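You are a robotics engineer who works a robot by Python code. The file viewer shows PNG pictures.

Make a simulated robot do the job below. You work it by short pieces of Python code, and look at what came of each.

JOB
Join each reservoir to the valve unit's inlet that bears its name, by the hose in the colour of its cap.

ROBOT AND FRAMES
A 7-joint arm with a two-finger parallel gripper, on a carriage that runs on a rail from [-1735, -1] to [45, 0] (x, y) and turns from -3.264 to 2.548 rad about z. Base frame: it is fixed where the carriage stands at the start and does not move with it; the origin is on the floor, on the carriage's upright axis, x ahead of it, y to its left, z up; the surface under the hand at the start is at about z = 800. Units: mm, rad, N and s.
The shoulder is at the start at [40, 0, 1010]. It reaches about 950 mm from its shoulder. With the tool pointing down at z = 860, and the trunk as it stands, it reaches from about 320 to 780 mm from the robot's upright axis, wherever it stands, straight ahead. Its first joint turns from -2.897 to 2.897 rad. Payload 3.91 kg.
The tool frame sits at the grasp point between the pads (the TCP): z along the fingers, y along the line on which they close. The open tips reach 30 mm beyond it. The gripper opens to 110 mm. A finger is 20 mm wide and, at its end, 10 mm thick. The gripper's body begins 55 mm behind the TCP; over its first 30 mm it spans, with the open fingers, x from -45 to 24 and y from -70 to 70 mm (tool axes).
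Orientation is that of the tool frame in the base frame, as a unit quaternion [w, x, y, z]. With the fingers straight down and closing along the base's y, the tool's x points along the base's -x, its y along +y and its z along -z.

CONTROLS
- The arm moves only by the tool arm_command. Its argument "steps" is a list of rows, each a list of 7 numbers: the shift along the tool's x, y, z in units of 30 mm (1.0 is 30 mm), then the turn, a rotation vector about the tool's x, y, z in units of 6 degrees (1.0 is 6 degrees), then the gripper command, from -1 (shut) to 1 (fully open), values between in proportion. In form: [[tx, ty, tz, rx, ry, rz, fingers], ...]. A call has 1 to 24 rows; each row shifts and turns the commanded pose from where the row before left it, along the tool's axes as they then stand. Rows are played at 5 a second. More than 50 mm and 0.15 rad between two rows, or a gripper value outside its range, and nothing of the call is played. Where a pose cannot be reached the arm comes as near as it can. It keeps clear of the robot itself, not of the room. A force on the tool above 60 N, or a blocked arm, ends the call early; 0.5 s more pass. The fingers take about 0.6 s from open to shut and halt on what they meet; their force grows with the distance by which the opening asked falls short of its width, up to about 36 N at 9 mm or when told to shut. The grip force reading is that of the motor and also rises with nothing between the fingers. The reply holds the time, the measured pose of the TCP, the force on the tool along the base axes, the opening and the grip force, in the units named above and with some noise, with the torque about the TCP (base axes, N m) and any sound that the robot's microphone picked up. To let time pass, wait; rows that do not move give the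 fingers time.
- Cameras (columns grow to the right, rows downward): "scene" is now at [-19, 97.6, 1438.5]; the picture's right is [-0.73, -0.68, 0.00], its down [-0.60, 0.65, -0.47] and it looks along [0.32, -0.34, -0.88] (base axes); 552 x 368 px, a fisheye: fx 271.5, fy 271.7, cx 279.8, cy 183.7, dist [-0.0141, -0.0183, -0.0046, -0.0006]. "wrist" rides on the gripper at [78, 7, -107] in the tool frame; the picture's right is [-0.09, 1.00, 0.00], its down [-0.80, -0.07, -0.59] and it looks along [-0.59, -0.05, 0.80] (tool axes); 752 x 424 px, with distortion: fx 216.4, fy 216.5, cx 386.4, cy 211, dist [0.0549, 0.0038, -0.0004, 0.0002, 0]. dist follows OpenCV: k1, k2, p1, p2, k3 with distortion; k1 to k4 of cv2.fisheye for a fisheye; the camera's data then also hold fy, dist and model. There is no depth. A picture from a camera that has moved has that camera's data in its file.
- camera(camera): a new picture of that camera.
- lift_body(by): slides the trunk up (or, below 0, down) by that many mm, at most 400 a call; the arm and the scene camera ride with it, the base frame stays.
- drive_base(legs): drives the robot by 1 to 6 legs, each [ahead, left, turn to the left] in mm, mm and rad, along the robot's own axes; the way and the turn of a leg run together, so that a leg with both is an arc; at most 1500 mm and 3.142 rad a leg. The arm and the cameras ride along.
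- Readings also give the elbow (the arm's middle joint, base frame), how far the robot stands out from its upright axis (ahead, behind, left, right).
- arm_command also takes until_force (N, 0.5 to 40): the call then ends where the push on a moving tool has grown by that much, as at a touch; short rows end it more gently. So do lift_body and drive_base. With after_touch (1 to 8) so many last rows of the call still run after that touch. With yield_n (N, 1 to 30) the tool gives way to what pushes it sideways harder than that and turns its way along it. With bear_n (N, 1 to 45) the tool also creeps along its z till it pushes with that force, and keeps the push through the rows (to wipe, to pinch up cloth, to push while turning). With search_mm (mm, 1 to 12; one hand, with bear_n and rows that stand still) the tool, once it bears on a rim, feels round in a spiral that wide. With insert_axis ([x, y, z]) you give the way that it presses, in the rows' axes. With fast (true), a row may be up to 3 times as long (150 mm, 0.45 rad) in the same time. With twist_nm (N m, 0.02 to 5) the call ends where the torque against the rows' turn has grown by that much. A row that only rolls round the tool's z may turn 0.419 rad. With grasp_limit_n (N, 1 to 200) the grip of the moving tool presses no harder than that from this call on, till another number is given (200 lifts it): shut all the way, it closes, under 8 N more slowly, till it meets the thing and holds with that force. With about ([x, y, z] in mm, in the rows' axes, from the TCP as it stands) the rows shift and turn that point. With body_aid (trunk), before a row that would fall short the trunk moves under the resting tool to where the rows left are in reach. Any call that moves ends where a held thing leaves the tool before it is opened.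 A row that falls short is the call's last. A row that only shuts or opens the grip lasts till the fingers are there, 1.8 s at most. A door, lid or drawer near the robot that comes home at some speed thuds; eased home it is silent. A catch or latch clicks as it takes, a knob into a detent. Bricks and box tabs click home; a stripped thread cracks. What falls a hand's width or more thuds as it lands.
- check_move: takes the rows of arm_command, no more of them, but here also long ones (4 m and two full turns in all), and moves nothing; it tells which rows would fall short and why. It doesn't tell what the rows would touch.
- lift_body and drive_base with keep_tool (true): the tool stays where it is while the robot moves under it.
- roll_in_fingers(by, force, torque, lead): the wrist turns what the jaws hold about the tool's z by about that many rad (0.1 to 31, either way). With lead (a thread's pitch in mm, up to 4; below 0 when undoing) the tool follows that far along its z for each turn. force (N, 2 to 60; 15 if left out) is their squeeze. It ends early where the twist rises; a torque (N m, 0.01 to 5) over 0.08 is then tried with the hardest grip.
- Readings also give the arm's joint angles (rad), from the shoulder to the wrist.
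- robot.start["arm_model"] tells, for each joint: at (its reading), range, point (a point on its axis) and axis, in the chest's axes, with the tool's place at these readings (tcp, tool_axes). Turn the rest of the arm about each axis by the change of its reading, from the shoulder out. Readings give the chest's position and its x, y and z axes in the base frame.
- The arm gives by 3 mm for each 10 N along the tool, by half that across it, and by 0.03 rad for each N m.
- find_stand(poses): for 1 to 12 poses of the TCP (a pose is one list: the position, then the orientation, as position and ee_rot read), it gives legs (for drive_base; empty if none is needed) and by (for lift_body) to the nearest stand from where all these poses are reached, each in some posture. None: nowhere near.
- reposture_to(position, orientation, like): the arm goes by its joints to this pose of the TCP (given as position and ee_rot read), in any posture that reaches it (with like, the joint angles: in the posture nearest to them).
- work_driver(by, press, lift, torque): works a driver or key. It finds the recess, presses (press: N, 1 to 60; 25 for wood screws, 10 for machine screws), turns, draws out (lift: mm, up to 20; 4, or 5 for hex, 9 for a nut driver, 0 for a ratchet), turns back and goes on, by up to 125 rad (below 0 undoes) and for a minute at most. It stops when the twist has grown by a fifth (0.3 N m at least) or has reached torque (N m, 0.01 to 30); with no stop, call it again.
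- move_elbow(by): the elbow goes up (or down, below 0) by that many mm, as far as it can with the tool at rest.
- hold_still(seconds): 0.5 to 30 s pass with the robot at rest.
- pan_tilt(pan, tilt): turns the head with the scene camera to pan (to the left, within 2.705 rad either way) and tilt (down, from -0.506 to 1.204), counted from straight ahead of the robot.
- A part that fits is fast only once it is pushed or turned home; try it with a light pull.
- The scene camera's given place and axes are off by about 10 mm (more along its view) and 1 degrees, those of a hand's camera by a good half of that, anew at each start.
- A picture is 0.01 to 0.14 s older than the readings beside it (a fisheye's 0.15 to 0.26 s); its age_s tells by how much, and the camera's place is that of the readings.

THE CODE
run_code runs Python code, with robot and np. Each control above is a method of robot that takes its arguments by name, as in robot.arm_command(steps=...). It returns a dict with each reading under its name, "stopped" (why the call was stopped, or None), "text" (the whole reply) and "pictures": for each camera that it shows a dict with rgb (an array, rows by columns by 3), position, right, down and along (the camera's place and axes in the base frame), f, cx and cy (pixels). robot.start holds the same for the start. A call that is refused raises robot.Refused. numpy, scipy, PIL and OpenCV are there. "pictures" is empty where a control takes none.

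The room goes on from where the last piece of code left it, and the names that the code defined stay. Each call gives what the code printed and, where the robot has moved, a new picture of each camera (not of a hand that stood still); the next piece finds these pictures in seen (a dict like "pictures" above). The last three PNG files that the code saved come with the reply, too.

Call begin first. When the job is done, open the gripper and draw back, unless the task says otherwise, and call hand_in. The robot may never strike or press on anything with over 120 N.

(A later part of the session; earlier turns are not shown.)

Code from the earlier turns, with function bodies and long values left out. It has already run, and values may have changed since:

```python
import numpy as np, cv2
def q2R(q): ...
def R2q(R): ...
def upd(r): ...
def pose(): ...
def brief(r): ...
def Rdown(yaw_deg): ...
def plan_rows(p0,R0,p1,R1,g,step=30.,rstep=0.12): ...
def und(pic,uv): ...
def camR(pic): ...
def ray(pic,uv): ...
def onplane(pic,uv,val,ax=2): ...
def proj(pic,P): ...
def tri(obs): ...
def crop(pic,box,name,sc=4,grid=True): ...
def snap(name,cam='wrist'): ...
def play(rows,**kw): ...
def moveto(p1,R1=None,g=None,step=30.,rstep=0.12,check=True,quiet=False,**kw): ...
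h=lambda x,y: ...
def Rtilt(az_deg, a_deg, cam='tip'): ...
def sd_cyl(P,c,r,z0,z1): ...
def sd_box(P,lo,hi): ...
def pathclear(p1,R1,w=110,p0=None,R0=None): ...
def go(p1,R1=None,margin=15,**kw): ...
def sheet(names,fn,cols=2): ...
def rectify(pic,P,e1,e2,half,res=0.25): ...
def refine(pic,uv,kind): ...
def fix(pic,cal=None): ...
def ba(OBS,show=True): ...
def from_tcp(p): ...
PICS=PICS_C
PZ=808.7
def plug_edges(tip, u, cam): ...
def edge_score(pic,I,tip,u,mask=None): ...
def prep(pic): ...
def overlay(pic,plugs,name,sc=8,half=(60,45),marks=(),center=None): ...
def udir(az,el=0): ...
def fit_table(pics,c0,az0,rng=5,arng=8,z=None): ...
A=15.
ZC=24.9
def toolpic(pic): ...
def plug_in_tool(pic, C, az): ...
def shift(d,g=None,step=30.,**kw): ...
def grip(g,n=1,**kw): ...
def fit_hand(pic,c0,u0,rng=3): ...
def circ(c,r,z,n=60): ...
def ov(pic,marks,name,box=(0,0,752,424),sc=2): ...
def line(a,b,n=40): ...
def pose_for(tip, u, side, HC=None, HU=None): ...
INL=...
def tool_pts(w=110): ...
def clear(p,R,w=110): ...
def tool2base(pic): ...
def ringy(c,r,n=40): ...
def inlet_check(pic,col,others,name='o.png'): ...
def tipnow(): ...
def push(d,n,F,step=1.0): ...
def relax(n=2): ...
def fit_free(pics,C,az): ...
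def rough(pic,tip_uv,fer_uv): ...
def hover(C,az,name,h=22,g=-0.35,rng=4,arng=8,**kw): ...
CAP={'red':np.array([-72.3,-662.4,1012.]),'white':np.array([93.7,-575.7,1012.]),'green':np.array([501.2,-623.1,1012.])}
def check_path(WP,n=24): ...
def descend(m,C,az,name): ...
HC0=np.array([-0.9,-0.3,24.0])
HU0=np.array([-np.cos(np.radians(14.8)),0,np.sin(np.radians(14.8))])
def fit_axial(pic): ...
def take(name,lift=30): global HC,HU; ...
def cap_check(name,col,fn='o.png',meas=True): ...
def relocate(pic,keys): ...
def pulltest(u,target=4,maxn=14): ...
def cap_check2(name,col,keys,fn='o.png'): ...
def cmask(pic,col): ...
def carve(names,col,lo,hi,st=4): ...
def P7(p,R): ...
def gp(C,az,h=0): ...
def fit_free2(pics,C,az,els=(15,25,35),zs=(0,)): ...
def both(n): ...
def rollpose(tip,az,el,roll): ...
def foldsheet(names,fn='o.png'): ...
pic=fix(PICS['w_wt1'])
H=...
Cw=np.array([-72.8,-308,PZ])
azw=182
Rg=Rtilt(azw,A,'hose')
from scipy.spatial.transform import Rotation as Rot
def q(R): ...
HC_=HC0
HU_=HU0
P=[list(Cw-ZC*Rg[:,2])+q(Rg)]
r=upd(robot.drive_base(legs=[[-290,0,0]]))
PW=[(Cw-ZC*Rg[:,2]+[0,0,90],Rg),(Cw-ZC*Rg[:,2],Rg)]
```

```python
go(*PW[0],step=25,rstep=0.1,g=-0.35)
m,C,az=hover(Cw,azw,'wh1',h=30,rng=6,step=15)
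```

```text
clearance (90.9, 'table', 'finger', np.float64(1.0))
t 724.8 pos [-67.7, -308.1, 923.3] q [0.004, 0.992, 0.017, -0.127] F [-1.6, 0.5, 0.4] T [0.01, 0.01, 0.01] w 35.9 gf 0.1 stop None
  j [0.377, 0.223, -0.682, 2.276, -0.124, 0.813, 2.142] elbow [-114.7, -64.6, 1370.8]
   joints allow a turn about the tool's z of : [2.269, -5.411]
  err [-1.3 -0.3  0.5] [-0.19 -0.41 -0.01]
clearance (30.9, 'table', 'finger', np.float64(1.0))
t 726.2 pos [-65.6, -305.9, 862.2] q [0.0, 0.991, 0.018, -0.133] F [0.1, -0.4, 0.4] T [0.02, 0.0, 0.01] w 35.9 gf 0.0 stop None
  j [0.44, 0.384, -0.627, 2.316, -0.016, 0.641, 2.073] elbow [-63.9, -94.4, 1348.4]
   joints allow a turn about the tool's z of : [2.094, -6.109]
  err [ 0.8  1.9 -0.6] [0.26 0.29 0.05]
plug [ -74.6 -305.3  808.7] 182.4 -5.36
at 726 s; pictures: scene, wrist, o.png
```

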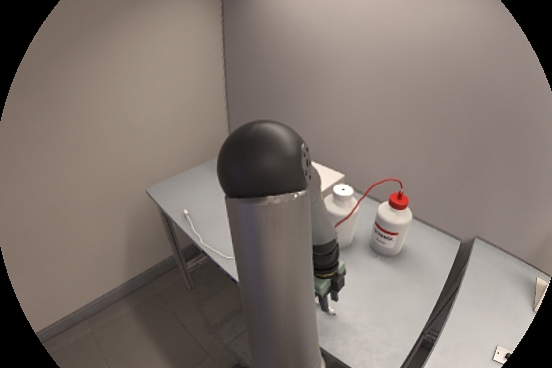

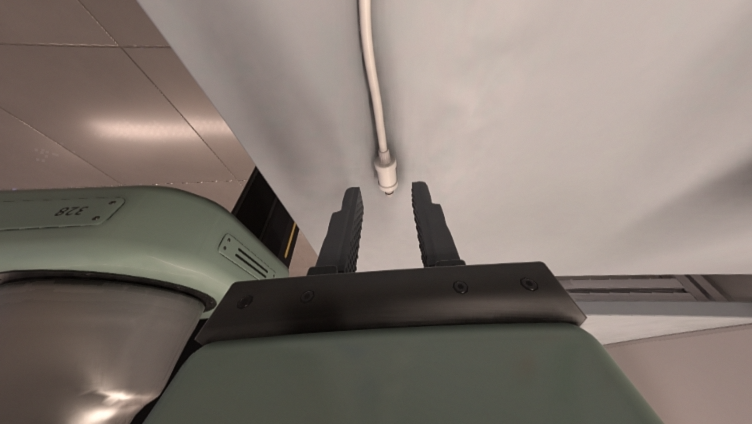

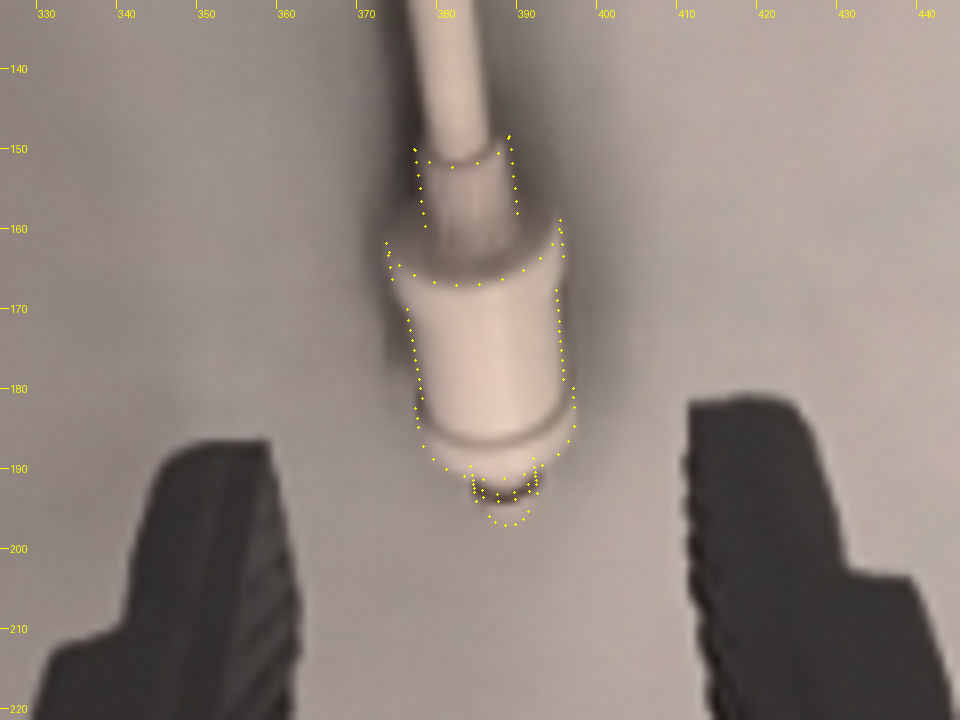

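```python
m,C,az=hover(C,az,'wh2',h=15,step=10)
ct,ut=descend(m,C,az,'wh3')
m=fix(PICS['wh3']); C2,az2,sc=fit_table([m],C,az,2.5,4)
overlay(m,[(C2+28*udir(az2),udir(az2))],'o.png',half=(60,45))
```

```text
clearance (15.9, 'table', 'finger', np.float64(1.0))
t 726.9 pos [-67.3, -305.5, 848.1] q [0.001, 0.991, 0.023, -0.132] F [0.9, 1.1, -0.5] T [0.02, -0.02, -0.01] w 35.9 gf 0.0 stop None
  j [0.459, 0.417, -0.609, 2.327, 0.005, 0.595, 2.051] elbow [-56.9, -99.0, 1342.2]
   joints allow a turn about the tool's z of : [2.094, -6.109]
  err [ 0.9 -0.5  0.3] [0.23 0.18 0.2 ]
plug [ -74.4 -306.5  808.7] 182.6 -5.41
STOPPED stopped in row 8: the force on the tool changed by as much as was asked; the commanded pose now lies on the row's line, as far along as the tool got
[-66.4, -305.0, 830.4] [-0.2, 0.8, -0.9]
plug [ -72.4 -306.1  808.7] 182.6 in tool [-0.6  0.2 24. ] [-0.966  0.     0.259]
at 730 s; pictures: scene, wrist, o.png
```

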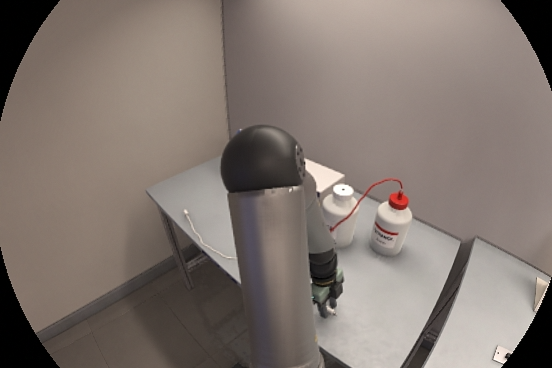

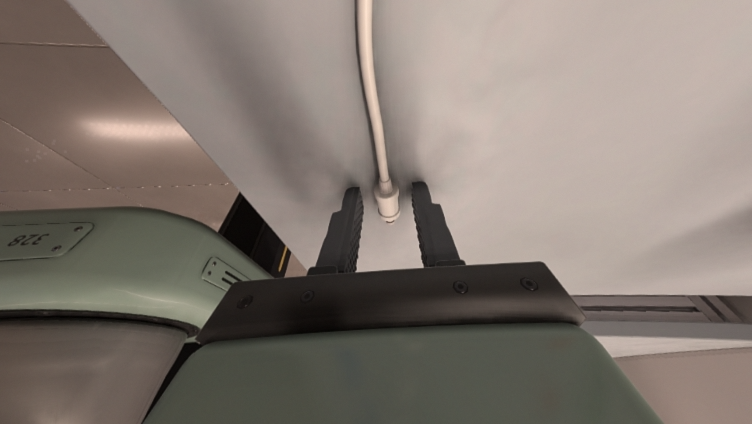

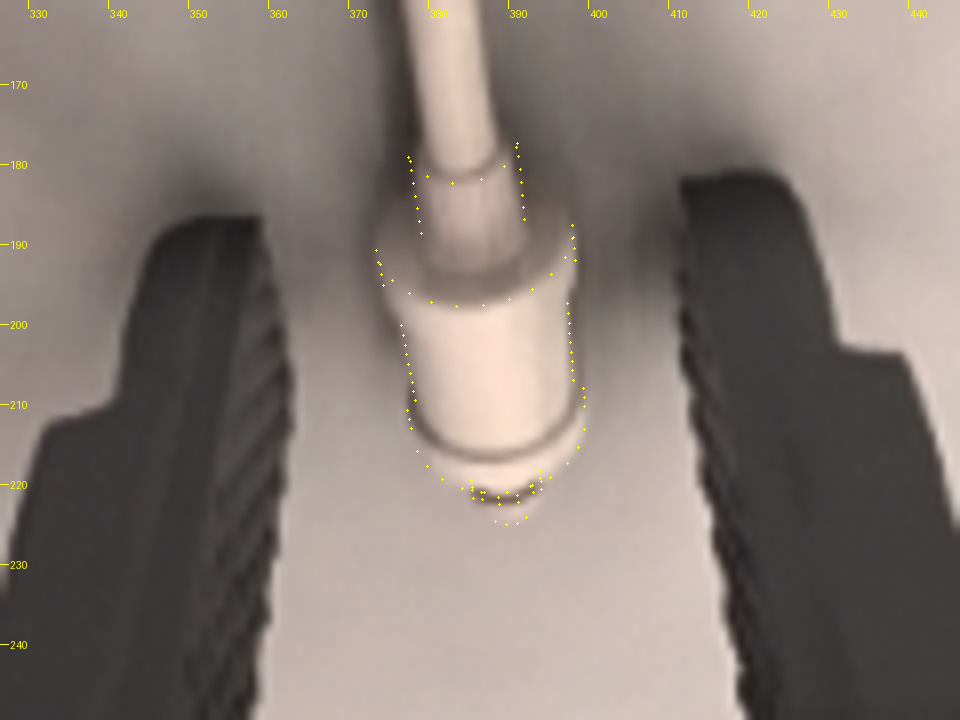

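```python
take('wh4',lift=30)
```

```text
w 14.5 35.7 [0.3, 0.4, 0.3]
axial 0.0 4.77
HC [-0.9 -0.3 24. ] w 14.5
at 733 s; pictures: scene, wrist, o.png
```

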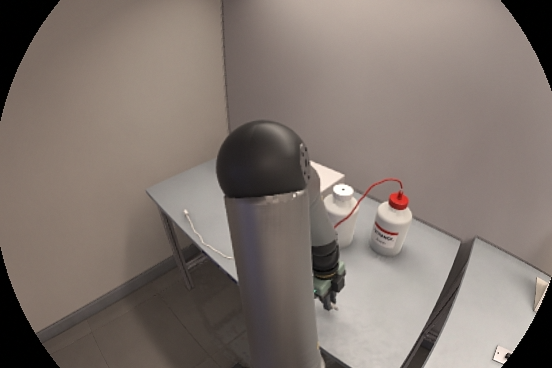

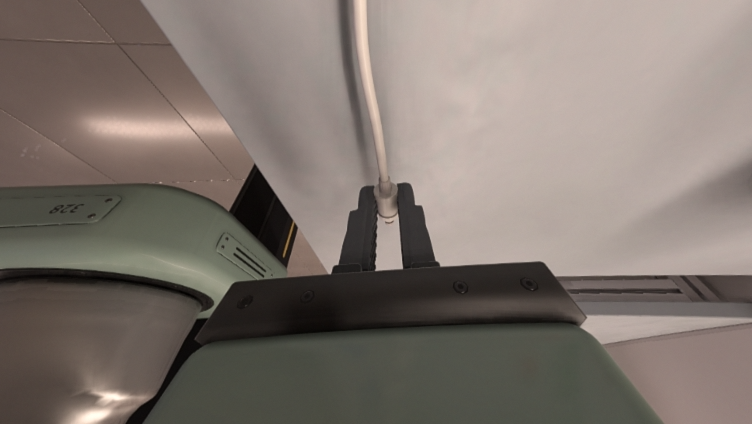

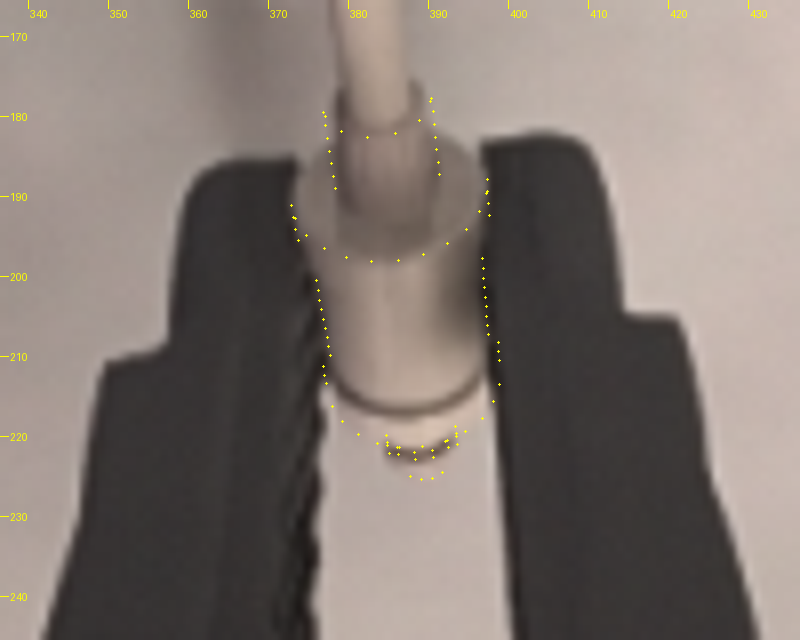

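```python
go(*pose_for([-130,-400,860],udir(195,0),[0,0,1]),step=10,rstep=0.05)
go(*pose_for([-210,-440,880],udir(198,0),[0,0,1]),step=10,rstep=0.05)
both('wd1')
```

```text
clearance (30.1, 'table', 'finger', np.float64(0.0))
t 735.1 pos [-95.3, -389.6, 882.8] q [0.02, 0.983, 0.127, -0.128] F [0.3, 0.3, 0.3] T [0.01, 0.01, 0.02] w 14.5 gf 36.3 stop None
  j [0.635, 0.419, -0.607, 2.159, -0.04, 0.656, 1.712] elbow [-75.5, -125.1, 1341.8]
   joints allow a turn about the tool's z of : [2.269, -5.76]
  err [ 0.8  1.6 -0.2] [-0.4  -0.01 -0.23]
clearance (50.8, 'table', 'finger', np.float64(0.0))
t 737.5 pos [-175.9, -430.1, 903.8] q [0.02, 0.979, 0.155, -0.128] F [0.4, 0.6, -0.1] T [0.0, 0.01, 0.01] w 14.5 gf 36.7 stop None
  j [0.84, 0.4, -0.625, 2.108, -0.042, 0.66, 1.438] elbow [-106.9, -149.2, 1344.8]
   joints allow a turn about the tool's z of : [2.618, -5.236]
  err [ 0.7 -0.6  0.8] [-0.    0.1  -0.01]
at 737 s; pictures: scene, wrist, w.png, s.png
```

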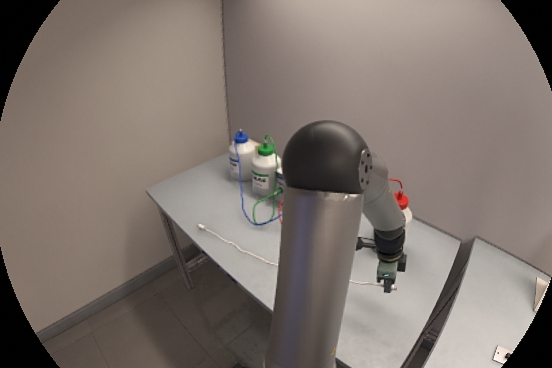

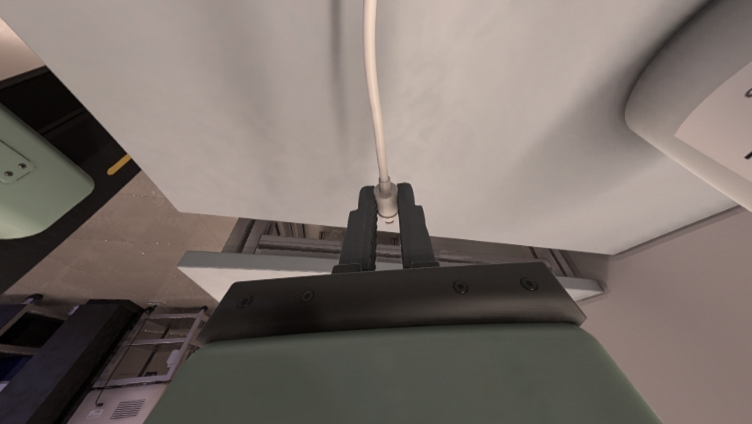

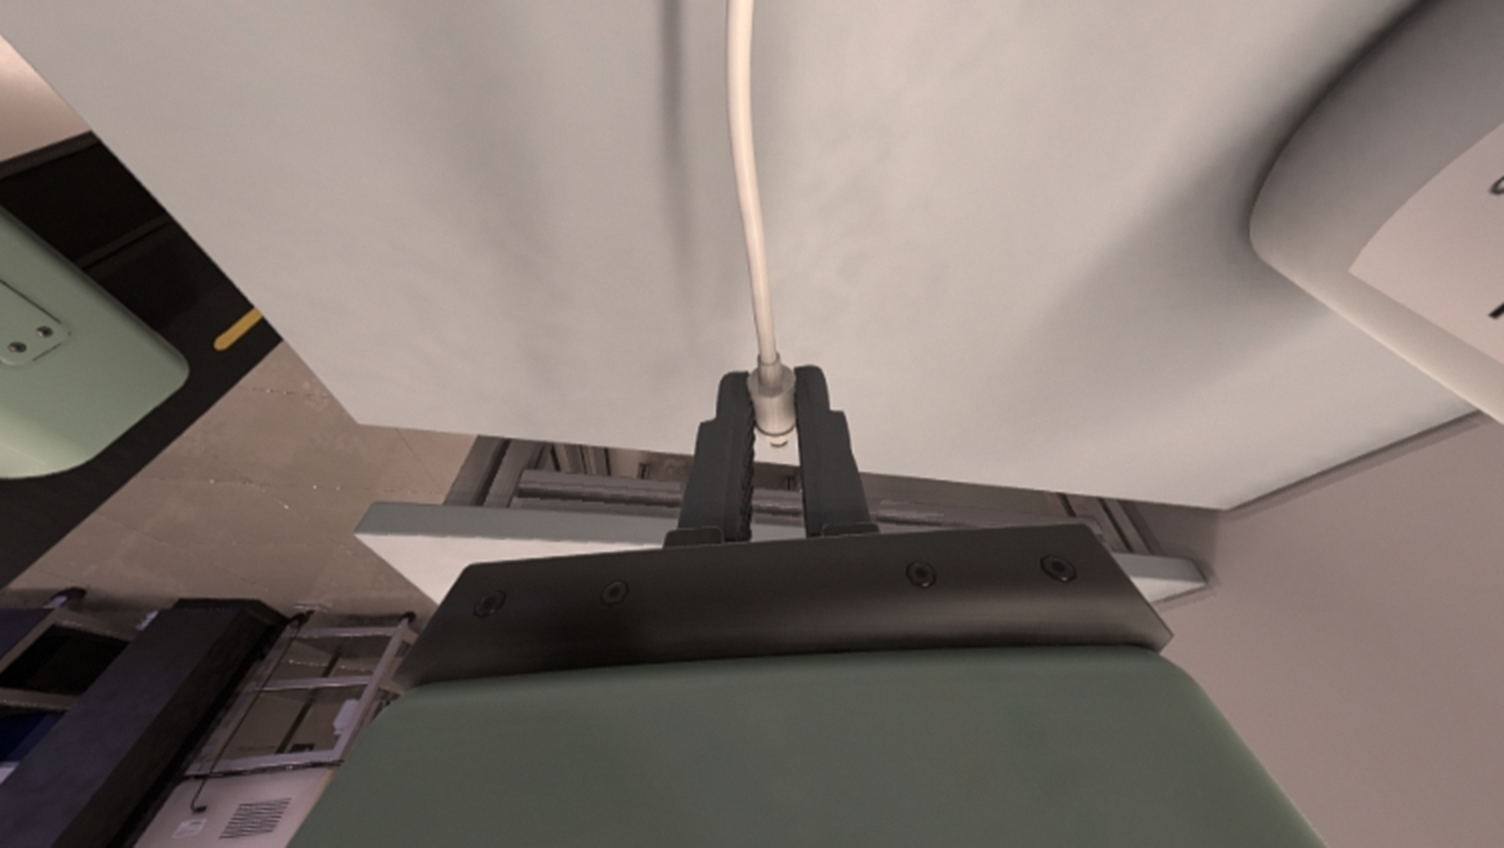

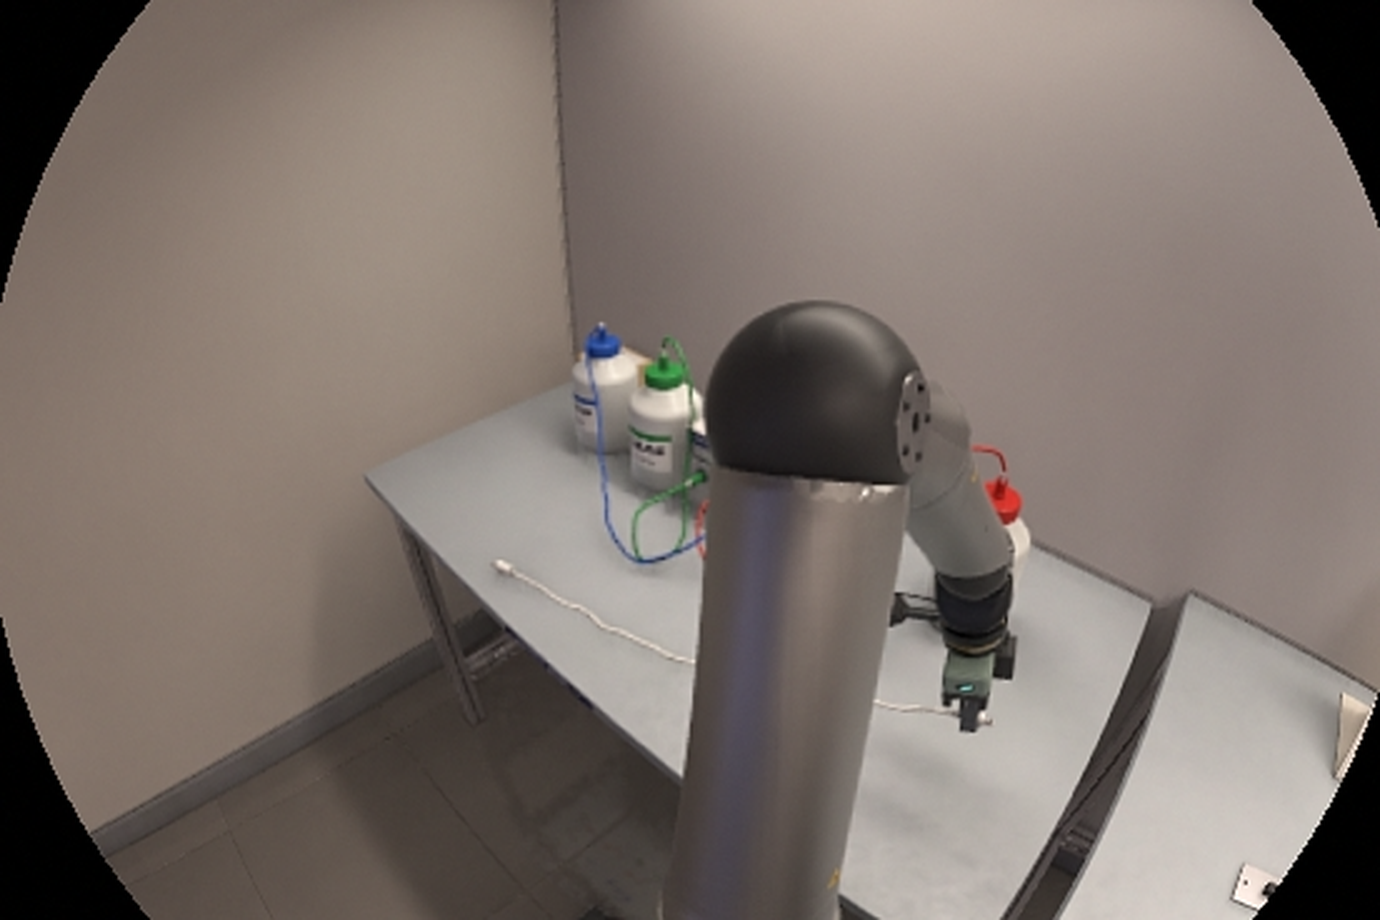

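```python
W2=[pose_for([-270,-440,980],udir(195,-10),[0,0,1]),pose_for([-230,-420,1060],udir(165,-45),[0,0,1]),pose_for([-80,-400,1080],udir(115,-70),udir(115)),pose_for([70,-470,1080],udir(90,-88),udir(90)),pose_for(CAP['white']+[0,0,25],[0,0,-1],udir(85))]
print(check_path(W2,n=20))
go(*W2[0],step=12,rstep=0.05); go(*W2[1],step=12,rstep=0.06)
both('wd2')
```

```text
every row is in reach
clearance (71.9, 'table', 'finger', np.float64(0.0))
t 740.2 pos [-240.5, -433.7, 1007.5] q [0.006, 0.99, 0.133, -0.038] F [0.1, -0.1, 0.3] T [-0.01, 0.02, -0.04] w 14.5 gf 35.9 stop None
  j [1.028, 0.22, -0.658, 1.96, 0.073, 0.981, 1.161] elbow [-169.9, -108.1, 1372.7]
   joints allow a turn about the tool's z of : [2.793, -4.363]
  err [-0.  -1.3 -1.2] [ 0.   -0.4   0.31]
clearance (176.5, 'table', 'finger', np.float64(0.0))
t 743.5 pos [-220.6, -422.0, 1102.4] q [0.034, 0.957, -0.129, 0.259] F [0.0, -0.5, -0.2] T [0.01, 0.01, 0.01] w 14.5 gf 36.4 stop None
  j [1.176, 0.091, -0.712, 1.899, 0.616, 1.269, 1.302] elbow [-207.4, -67.3, 1380.9]
   joints allow a turn about the tool's z of : [1.745, -4.189]
  err [1.3 0.5 1.4] [ 0.08 -0.1  -0.33]
at 744 s; pictures: scene, wrist, w.png, s.png
```

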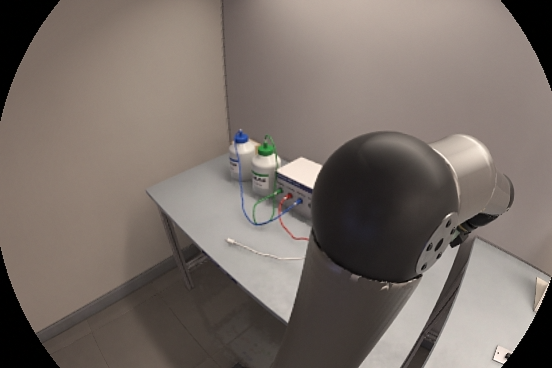

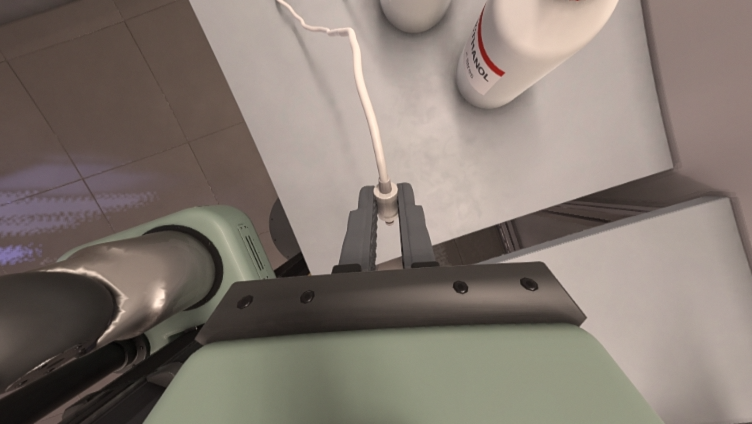

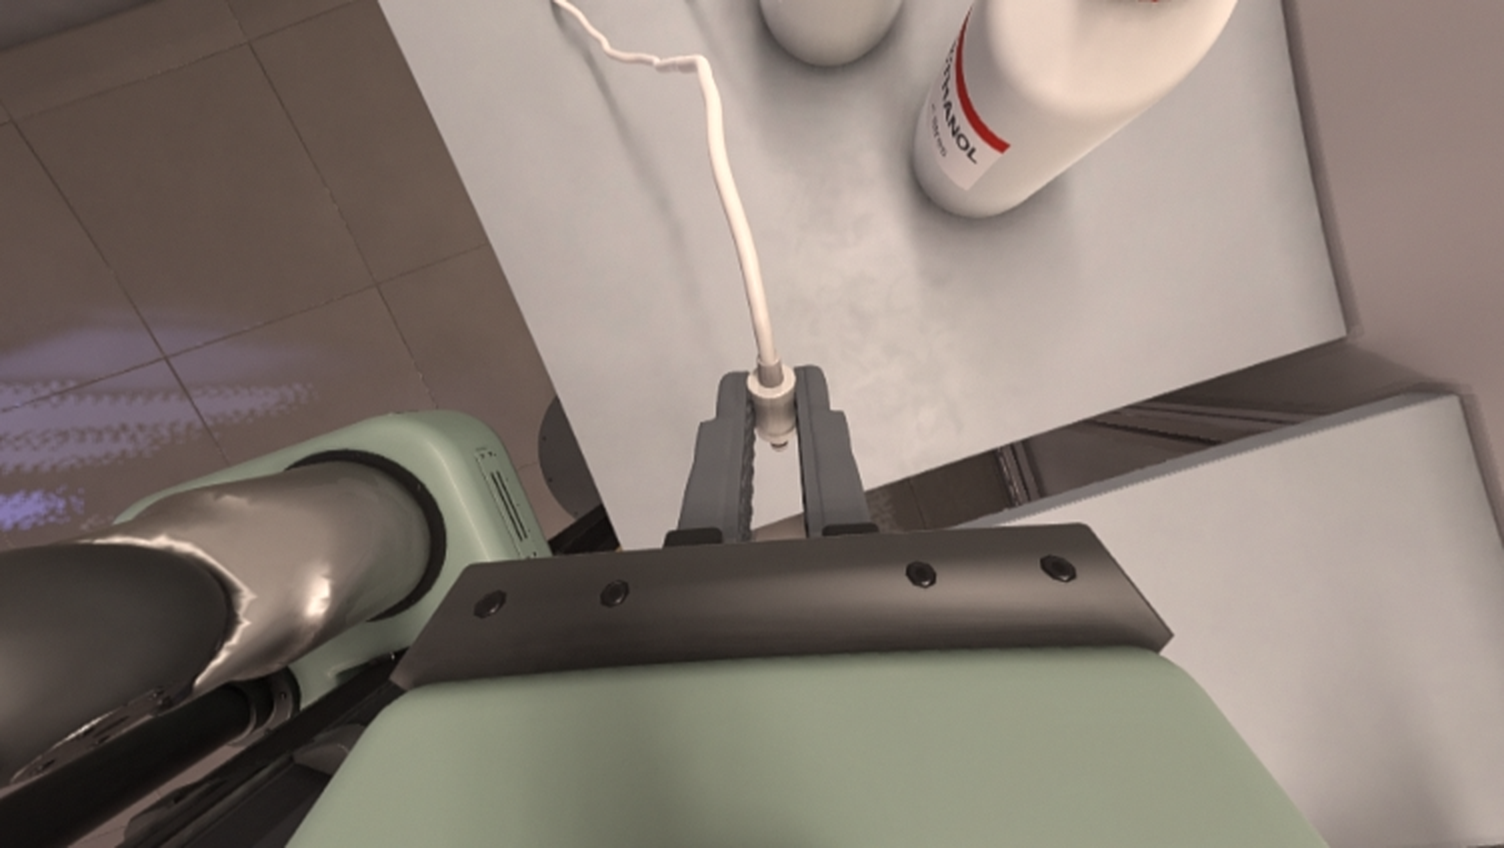

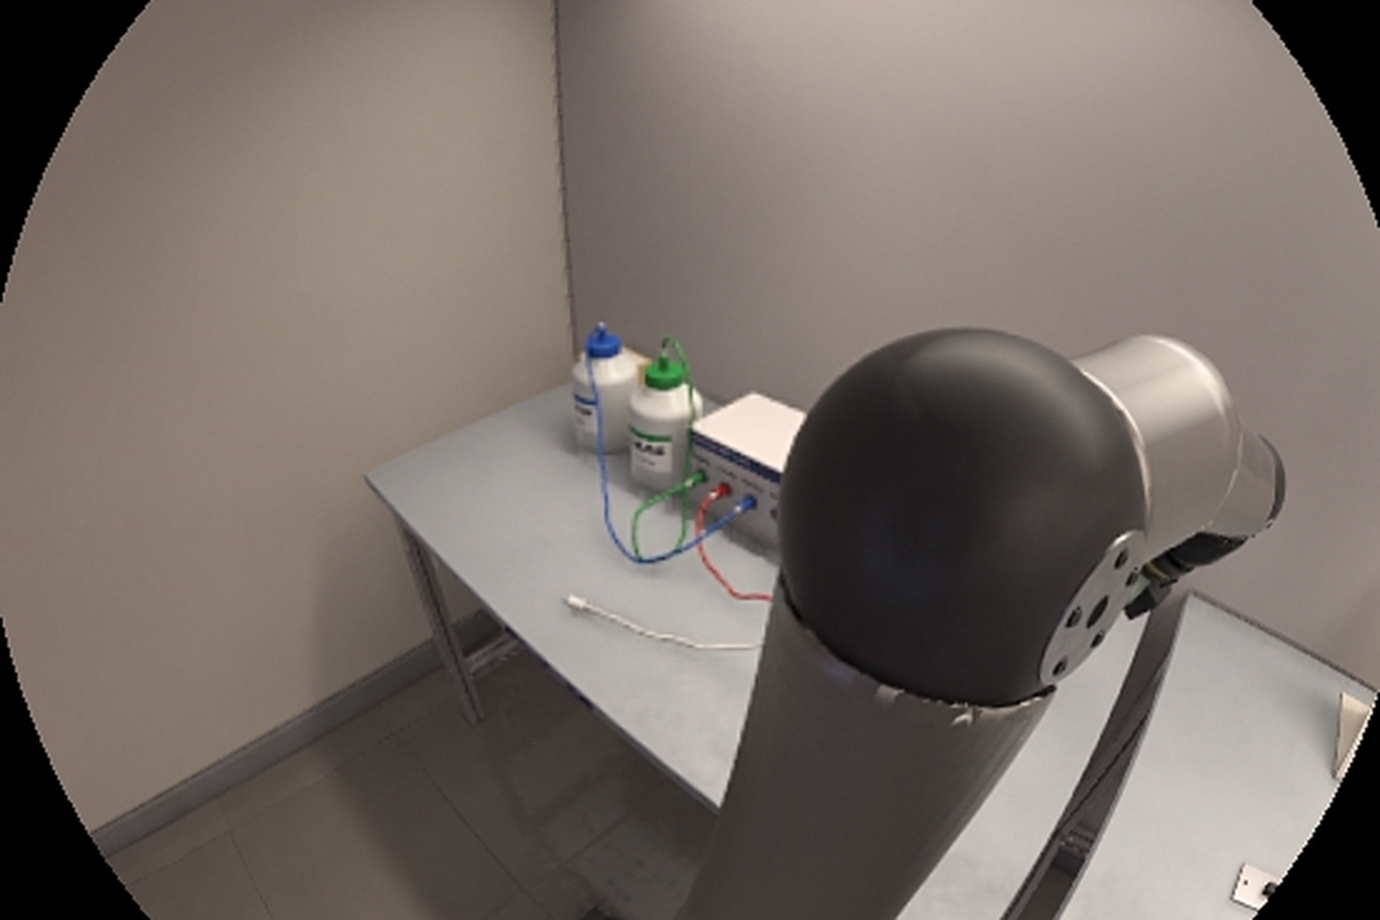

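```python
go(*W2[2],step=12,rstep=0.06)
both('wd3')
```

```text
clearance (214.4, 'white', 'finger', np.float64(1.0))
t 747.3 pos [-84.6, -389.9, 1118.3] q [0.251, 0.747, -0.475, 0.39] F [0.0, 0.2, -0.2] T [0.01, 0.01, 0.0] w 14.5 gf 36.1 stop None
  j [1.173, -0.339, -0.143, 2.417, 0.796, 0.155, 2.21] elbow [-248.8, 83.3, 1377.2]
   joints allow a turn about the tool's z of : [1.222, -3.491]
  err [-0.3  1.5 -2.4] [-0.2   0.19 -0.04]
at 748 s; pictures: scene, wrist, w.png, s.png
```

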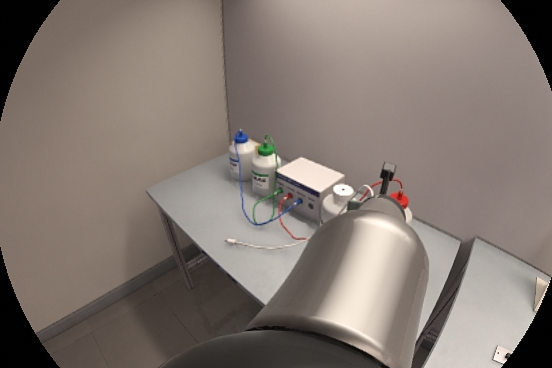

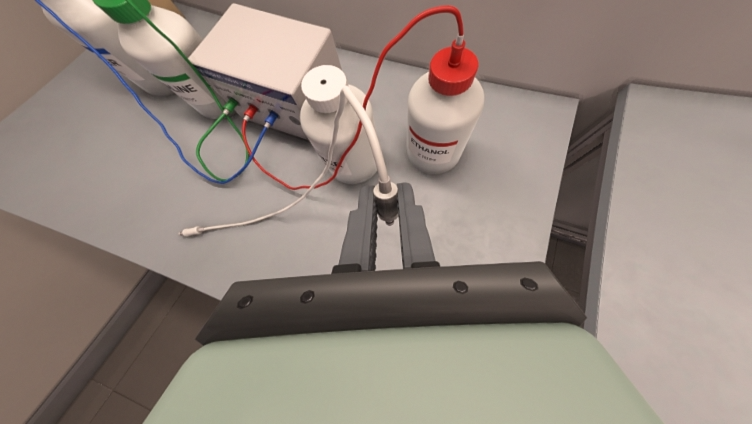

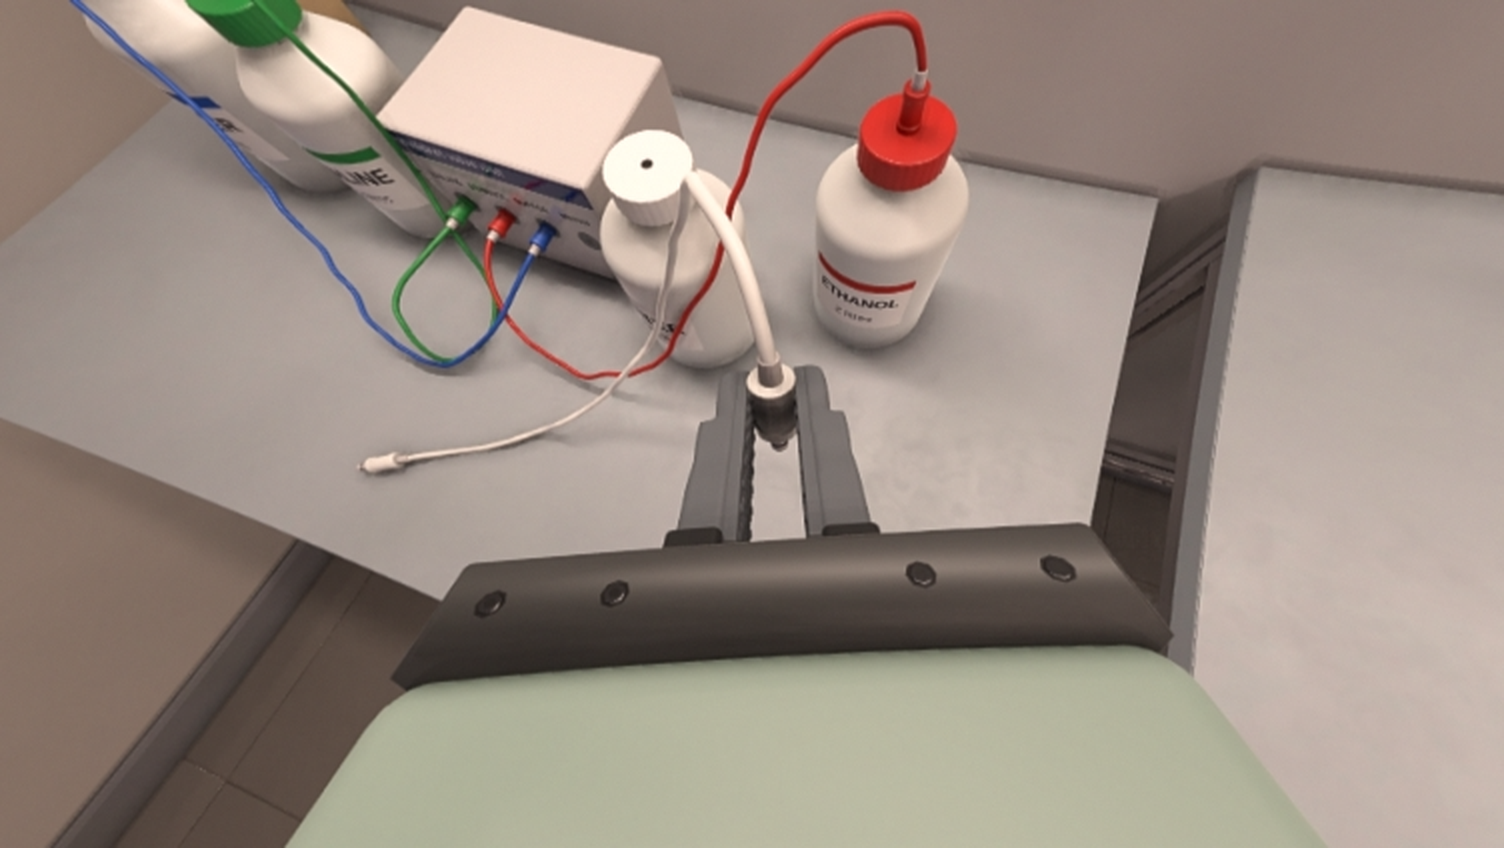

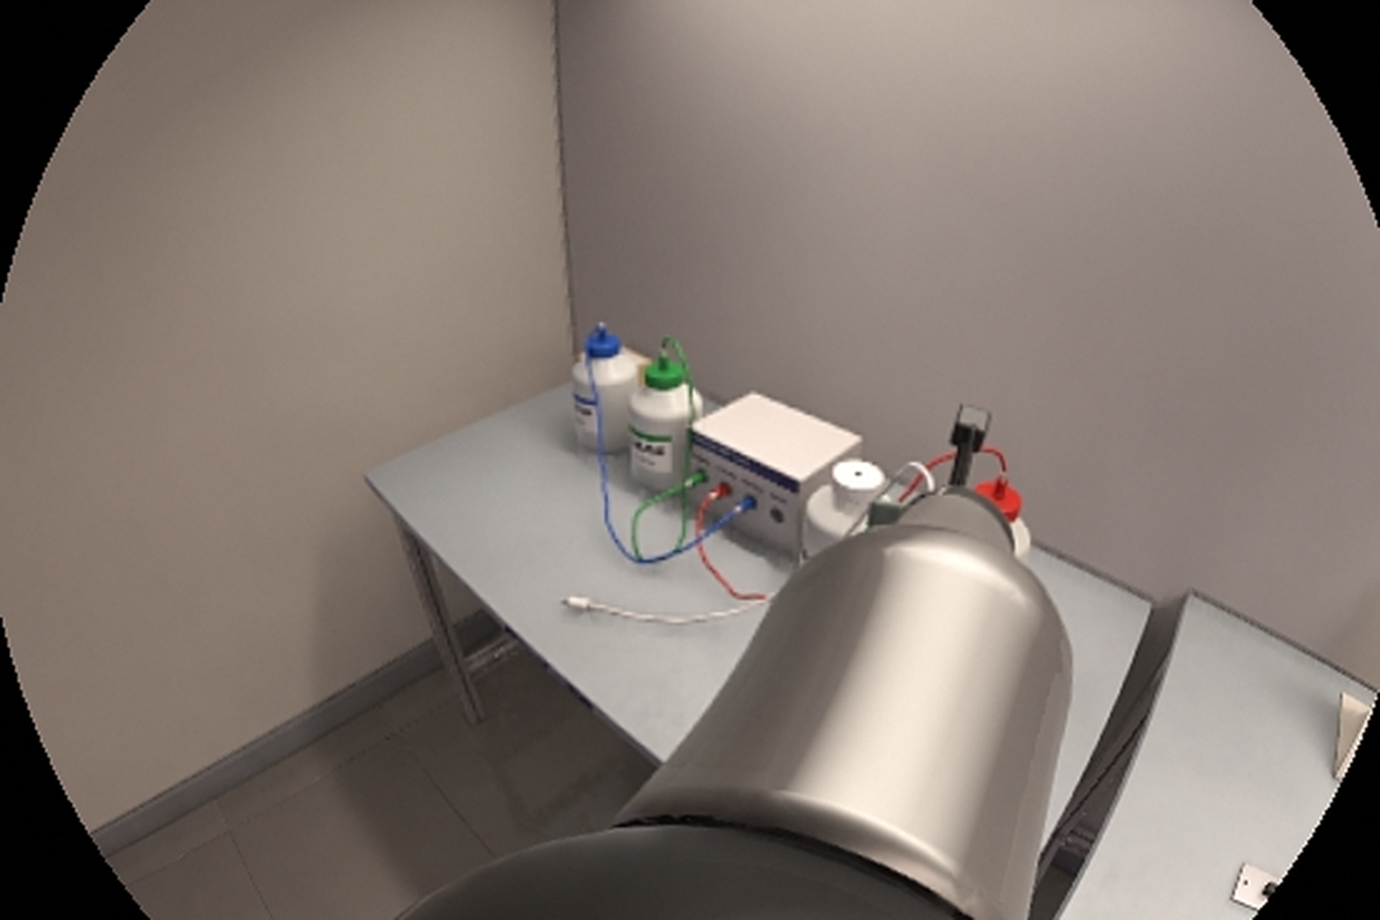

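```python
pw=fix(PICS['w_wd3']); ps=PICS['s_b4']
try: ps=fix(ps)
except Exception as ex: print('nofix',ex)
from scipy.ndimage import distance_transform_edt, map_coordinates
def reddist(p):
    a=p['rgb'].astype(float); mk=(a[...,0]>1.6*a[...,1])&(a[...,0]>1.6*a[...,2])&(a[...,0]>70); return distance_transform_edt(~mk)
Ds=reddist(PICS['s_b4'])
U=np.array([(921,50),(900,17),(860,22),(820,52),(775,93),(752,150),(735,200),(718,260),(690,310),(668,355),(630,372),(585,376),(540,350),(505,315)])/2
RED=[]
for u in U:
    d=ray(pw,u)[0]; ts=np.arange(200,700,2.); P=pw['position']+ts[:,None]*d; uv=proj(PICS['s_b4'],P)
    dd=map_coordinates(Ds,[uv[:,1],uv[:,0]],order=1,mode='nearest'); ok=np.where(dd<=dd.min()+0.3)[0]
    print(u,P[ok[0]].round(0),P[ok[-1]].round(0),round(dd.min(),1))
```

```text
[460.5  25. ] [ -59. -746. 1003.] [ -56. -773.  986.] 0.7
[450.    8.5] [ -51. -673. 1063.] [ -13. -889.  935.] 0.0
[430.  11.] [ -44. -607. 1098.] [  -5. -763. 1003.] 0.0
[410.  26.] [   9. -707. 1015.] [  16. -728. 1001.] 0.0
[387.5  46.5] [ -41. -508. 1134.] [  31. -669. 1009.] 0.0
[376.  75.] [ -35. -495. 1121.] [  42. -642.  983.] 0.0
[367.5 100. ] [ -32. -481. 1110.] [  51. -618.  954.] 0.0
[359. 130.] [  67. -591.  903.] [  71. -598.  894.] 0.0
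[345. 155.] [  -7. -456. 1054.] [ 104. -566.  836.] 0.0
[334.  177.5] [ -20. -420. 1078.] [ -16. -423. 1071.] 0.0
[315. 186.] [  -9. -406. 1081.] [  -9. -406. 1081.] 2.0
[292.5 188. ] [  99. -428.  950.] [ 138. -441.  893.] 0.0
[270. 175.] [  71. -413. 1037.] [  76. -415. 1031.] 0.1
[252.5 157.5] [  50. -409. 1089.] [  54. -411. 1085.] 0.1
at 748 s; pictures: none, as the robot has not moved
```

```python
PHI=120
W3=[pose_for([60,-460,1080],udir(PHI,-85),udir(PHI)),pose_for([95,-520,1065],[0,0,-1],udir(PHI)),pose_for(CAP['white']+[0,0,28],[0,0,-1],udir(PHI))]
print(check_path(W3))
print(clear(*pose_for(INL['white']+[0,-14,0],[0,-1,0],[0,0,1]),w=30)[:3])
go(*W3[0],step=12,rstep=0.05)
both('wd4')
```

```text
every row is in reach
[(3.7, 'unit', 'finger'), (17.7, 'white', 'body'), (60.4, 'table', 'finger')]
clearance (117.0, 'white', 'finger', np.float64(1.0))
t 750.7 pos [49.1, -443.1, 1116.6] q [0.286, 0.709, -0.411, 0.497] F [0.5, 0.6, 0.0] T [0.01, 0.0, 0.03] w 14.5 gf 36.2 stop None
  j [-0.281, -0.171, -1.236, 2.314, 0.398, -0.38, 2.651] elbow [-248.6, -48.5, 1385.9]
   joints allow a turn about the tool's z of : [0.698, -6.109]
  err [-0.7 -0.1 -0.3] [ 0.29 -0.03 -0.08]
at 751 s; pictures: scene, wrist, w.png, s.png
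```

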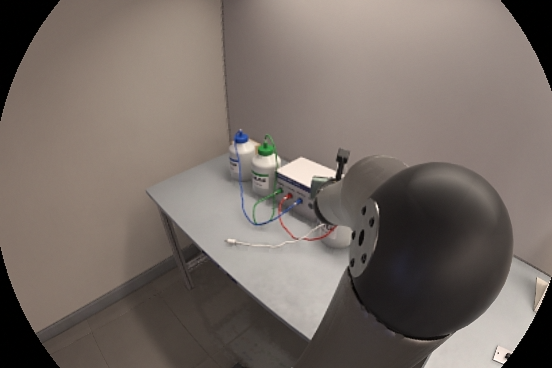

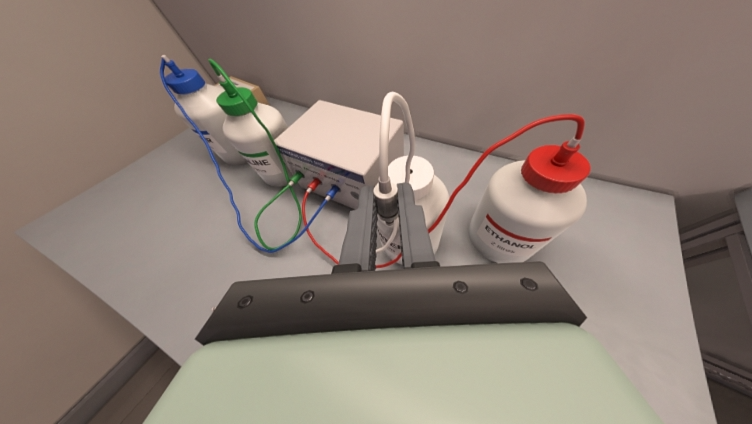

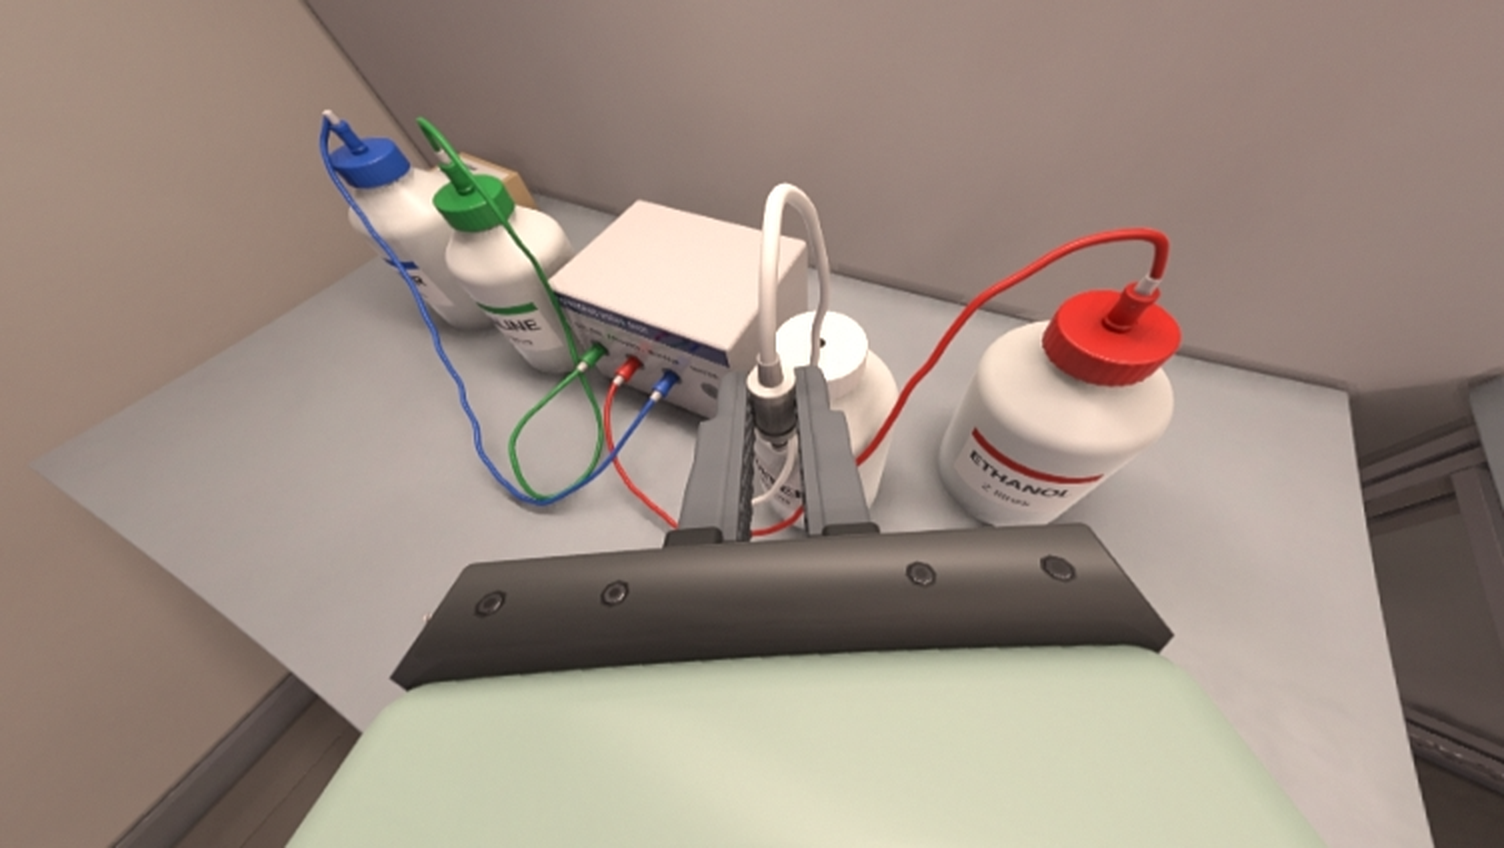

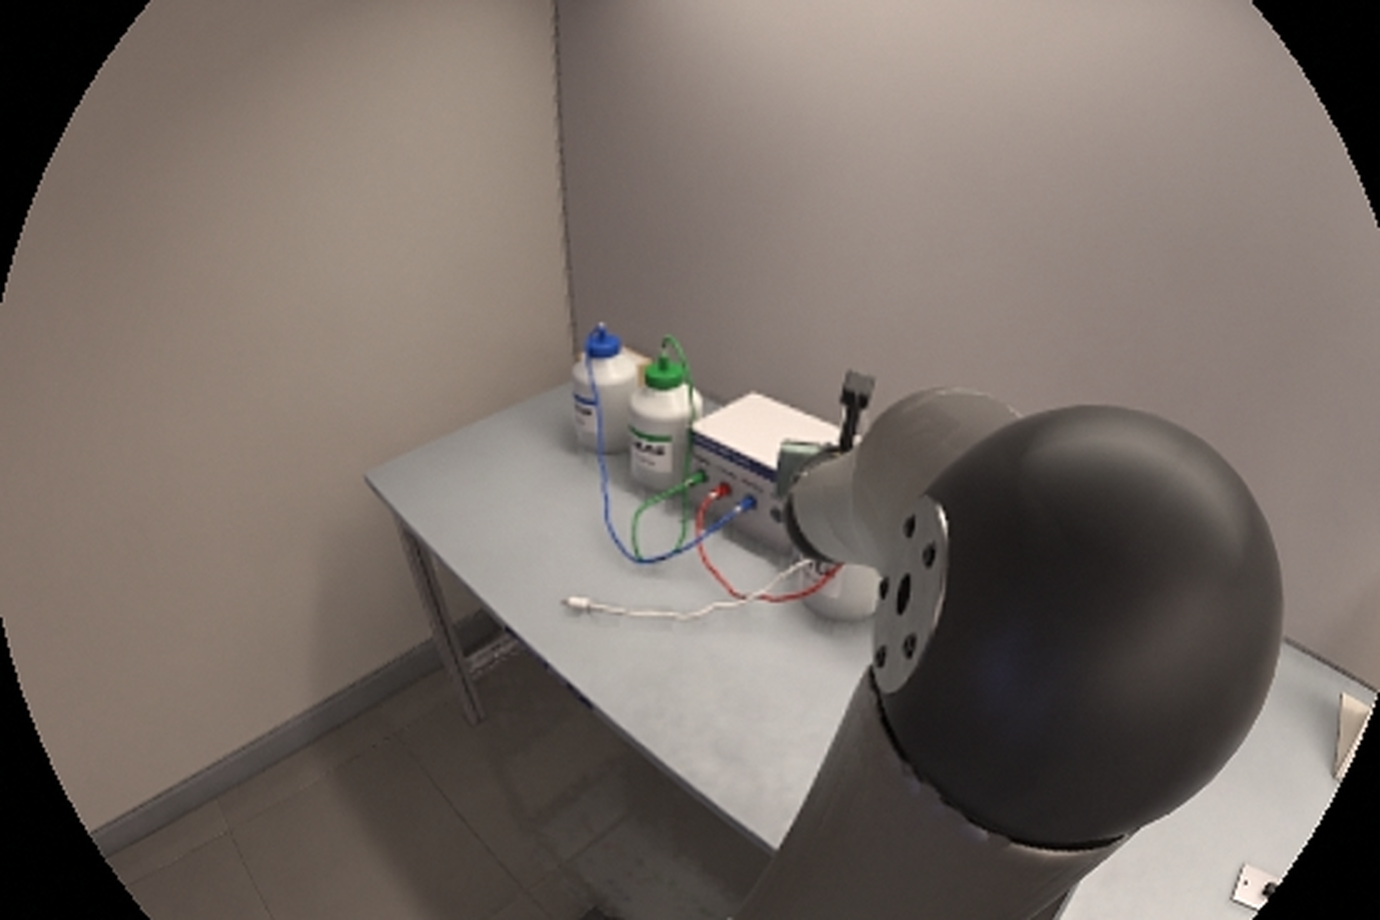

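```python
PHI=135
W3=[pose_for([160,-470,1075],[0,0,-1],udir(PHI)),pose_for([150,-535,1065],[0,0,-1],udir(PHI)),pose_for(CAP['white']+[0,0,28],[0,0,-1],udir(PHI)),pose_for(CAP['white']+[0,0,-15],[0,0,-1],udir(PHI))]
print(check_path(W3))
go(*W3[0],step=12,rstep=0.05)
both('wd5')
```

```text
every row is in reach
clearance (104.1, 'white', 'finger', np.float64(0.57))
t 752.7 pos [142.5, -453.1, 1107.9] q [0.233, 0.732, -0.301, 0.565] F [0.2, 0.9, 0.5] T [0.04, 0.03, 0.03] w 14.5 gf 35.9 stop None
  j [-0.995, -0.459, -1.756, 2.185, 0.236, -0.485, 2.494] elbow [-272.7, -164.9, 1344.3]
   joints allow a turn about the tool's z of : [1.745, -6.283]
  err [-1.   0.9 -2.1] [-0.15 -0.07  0.25]
at 753 s; pictures: scene, wrist, w.png, s.png
```

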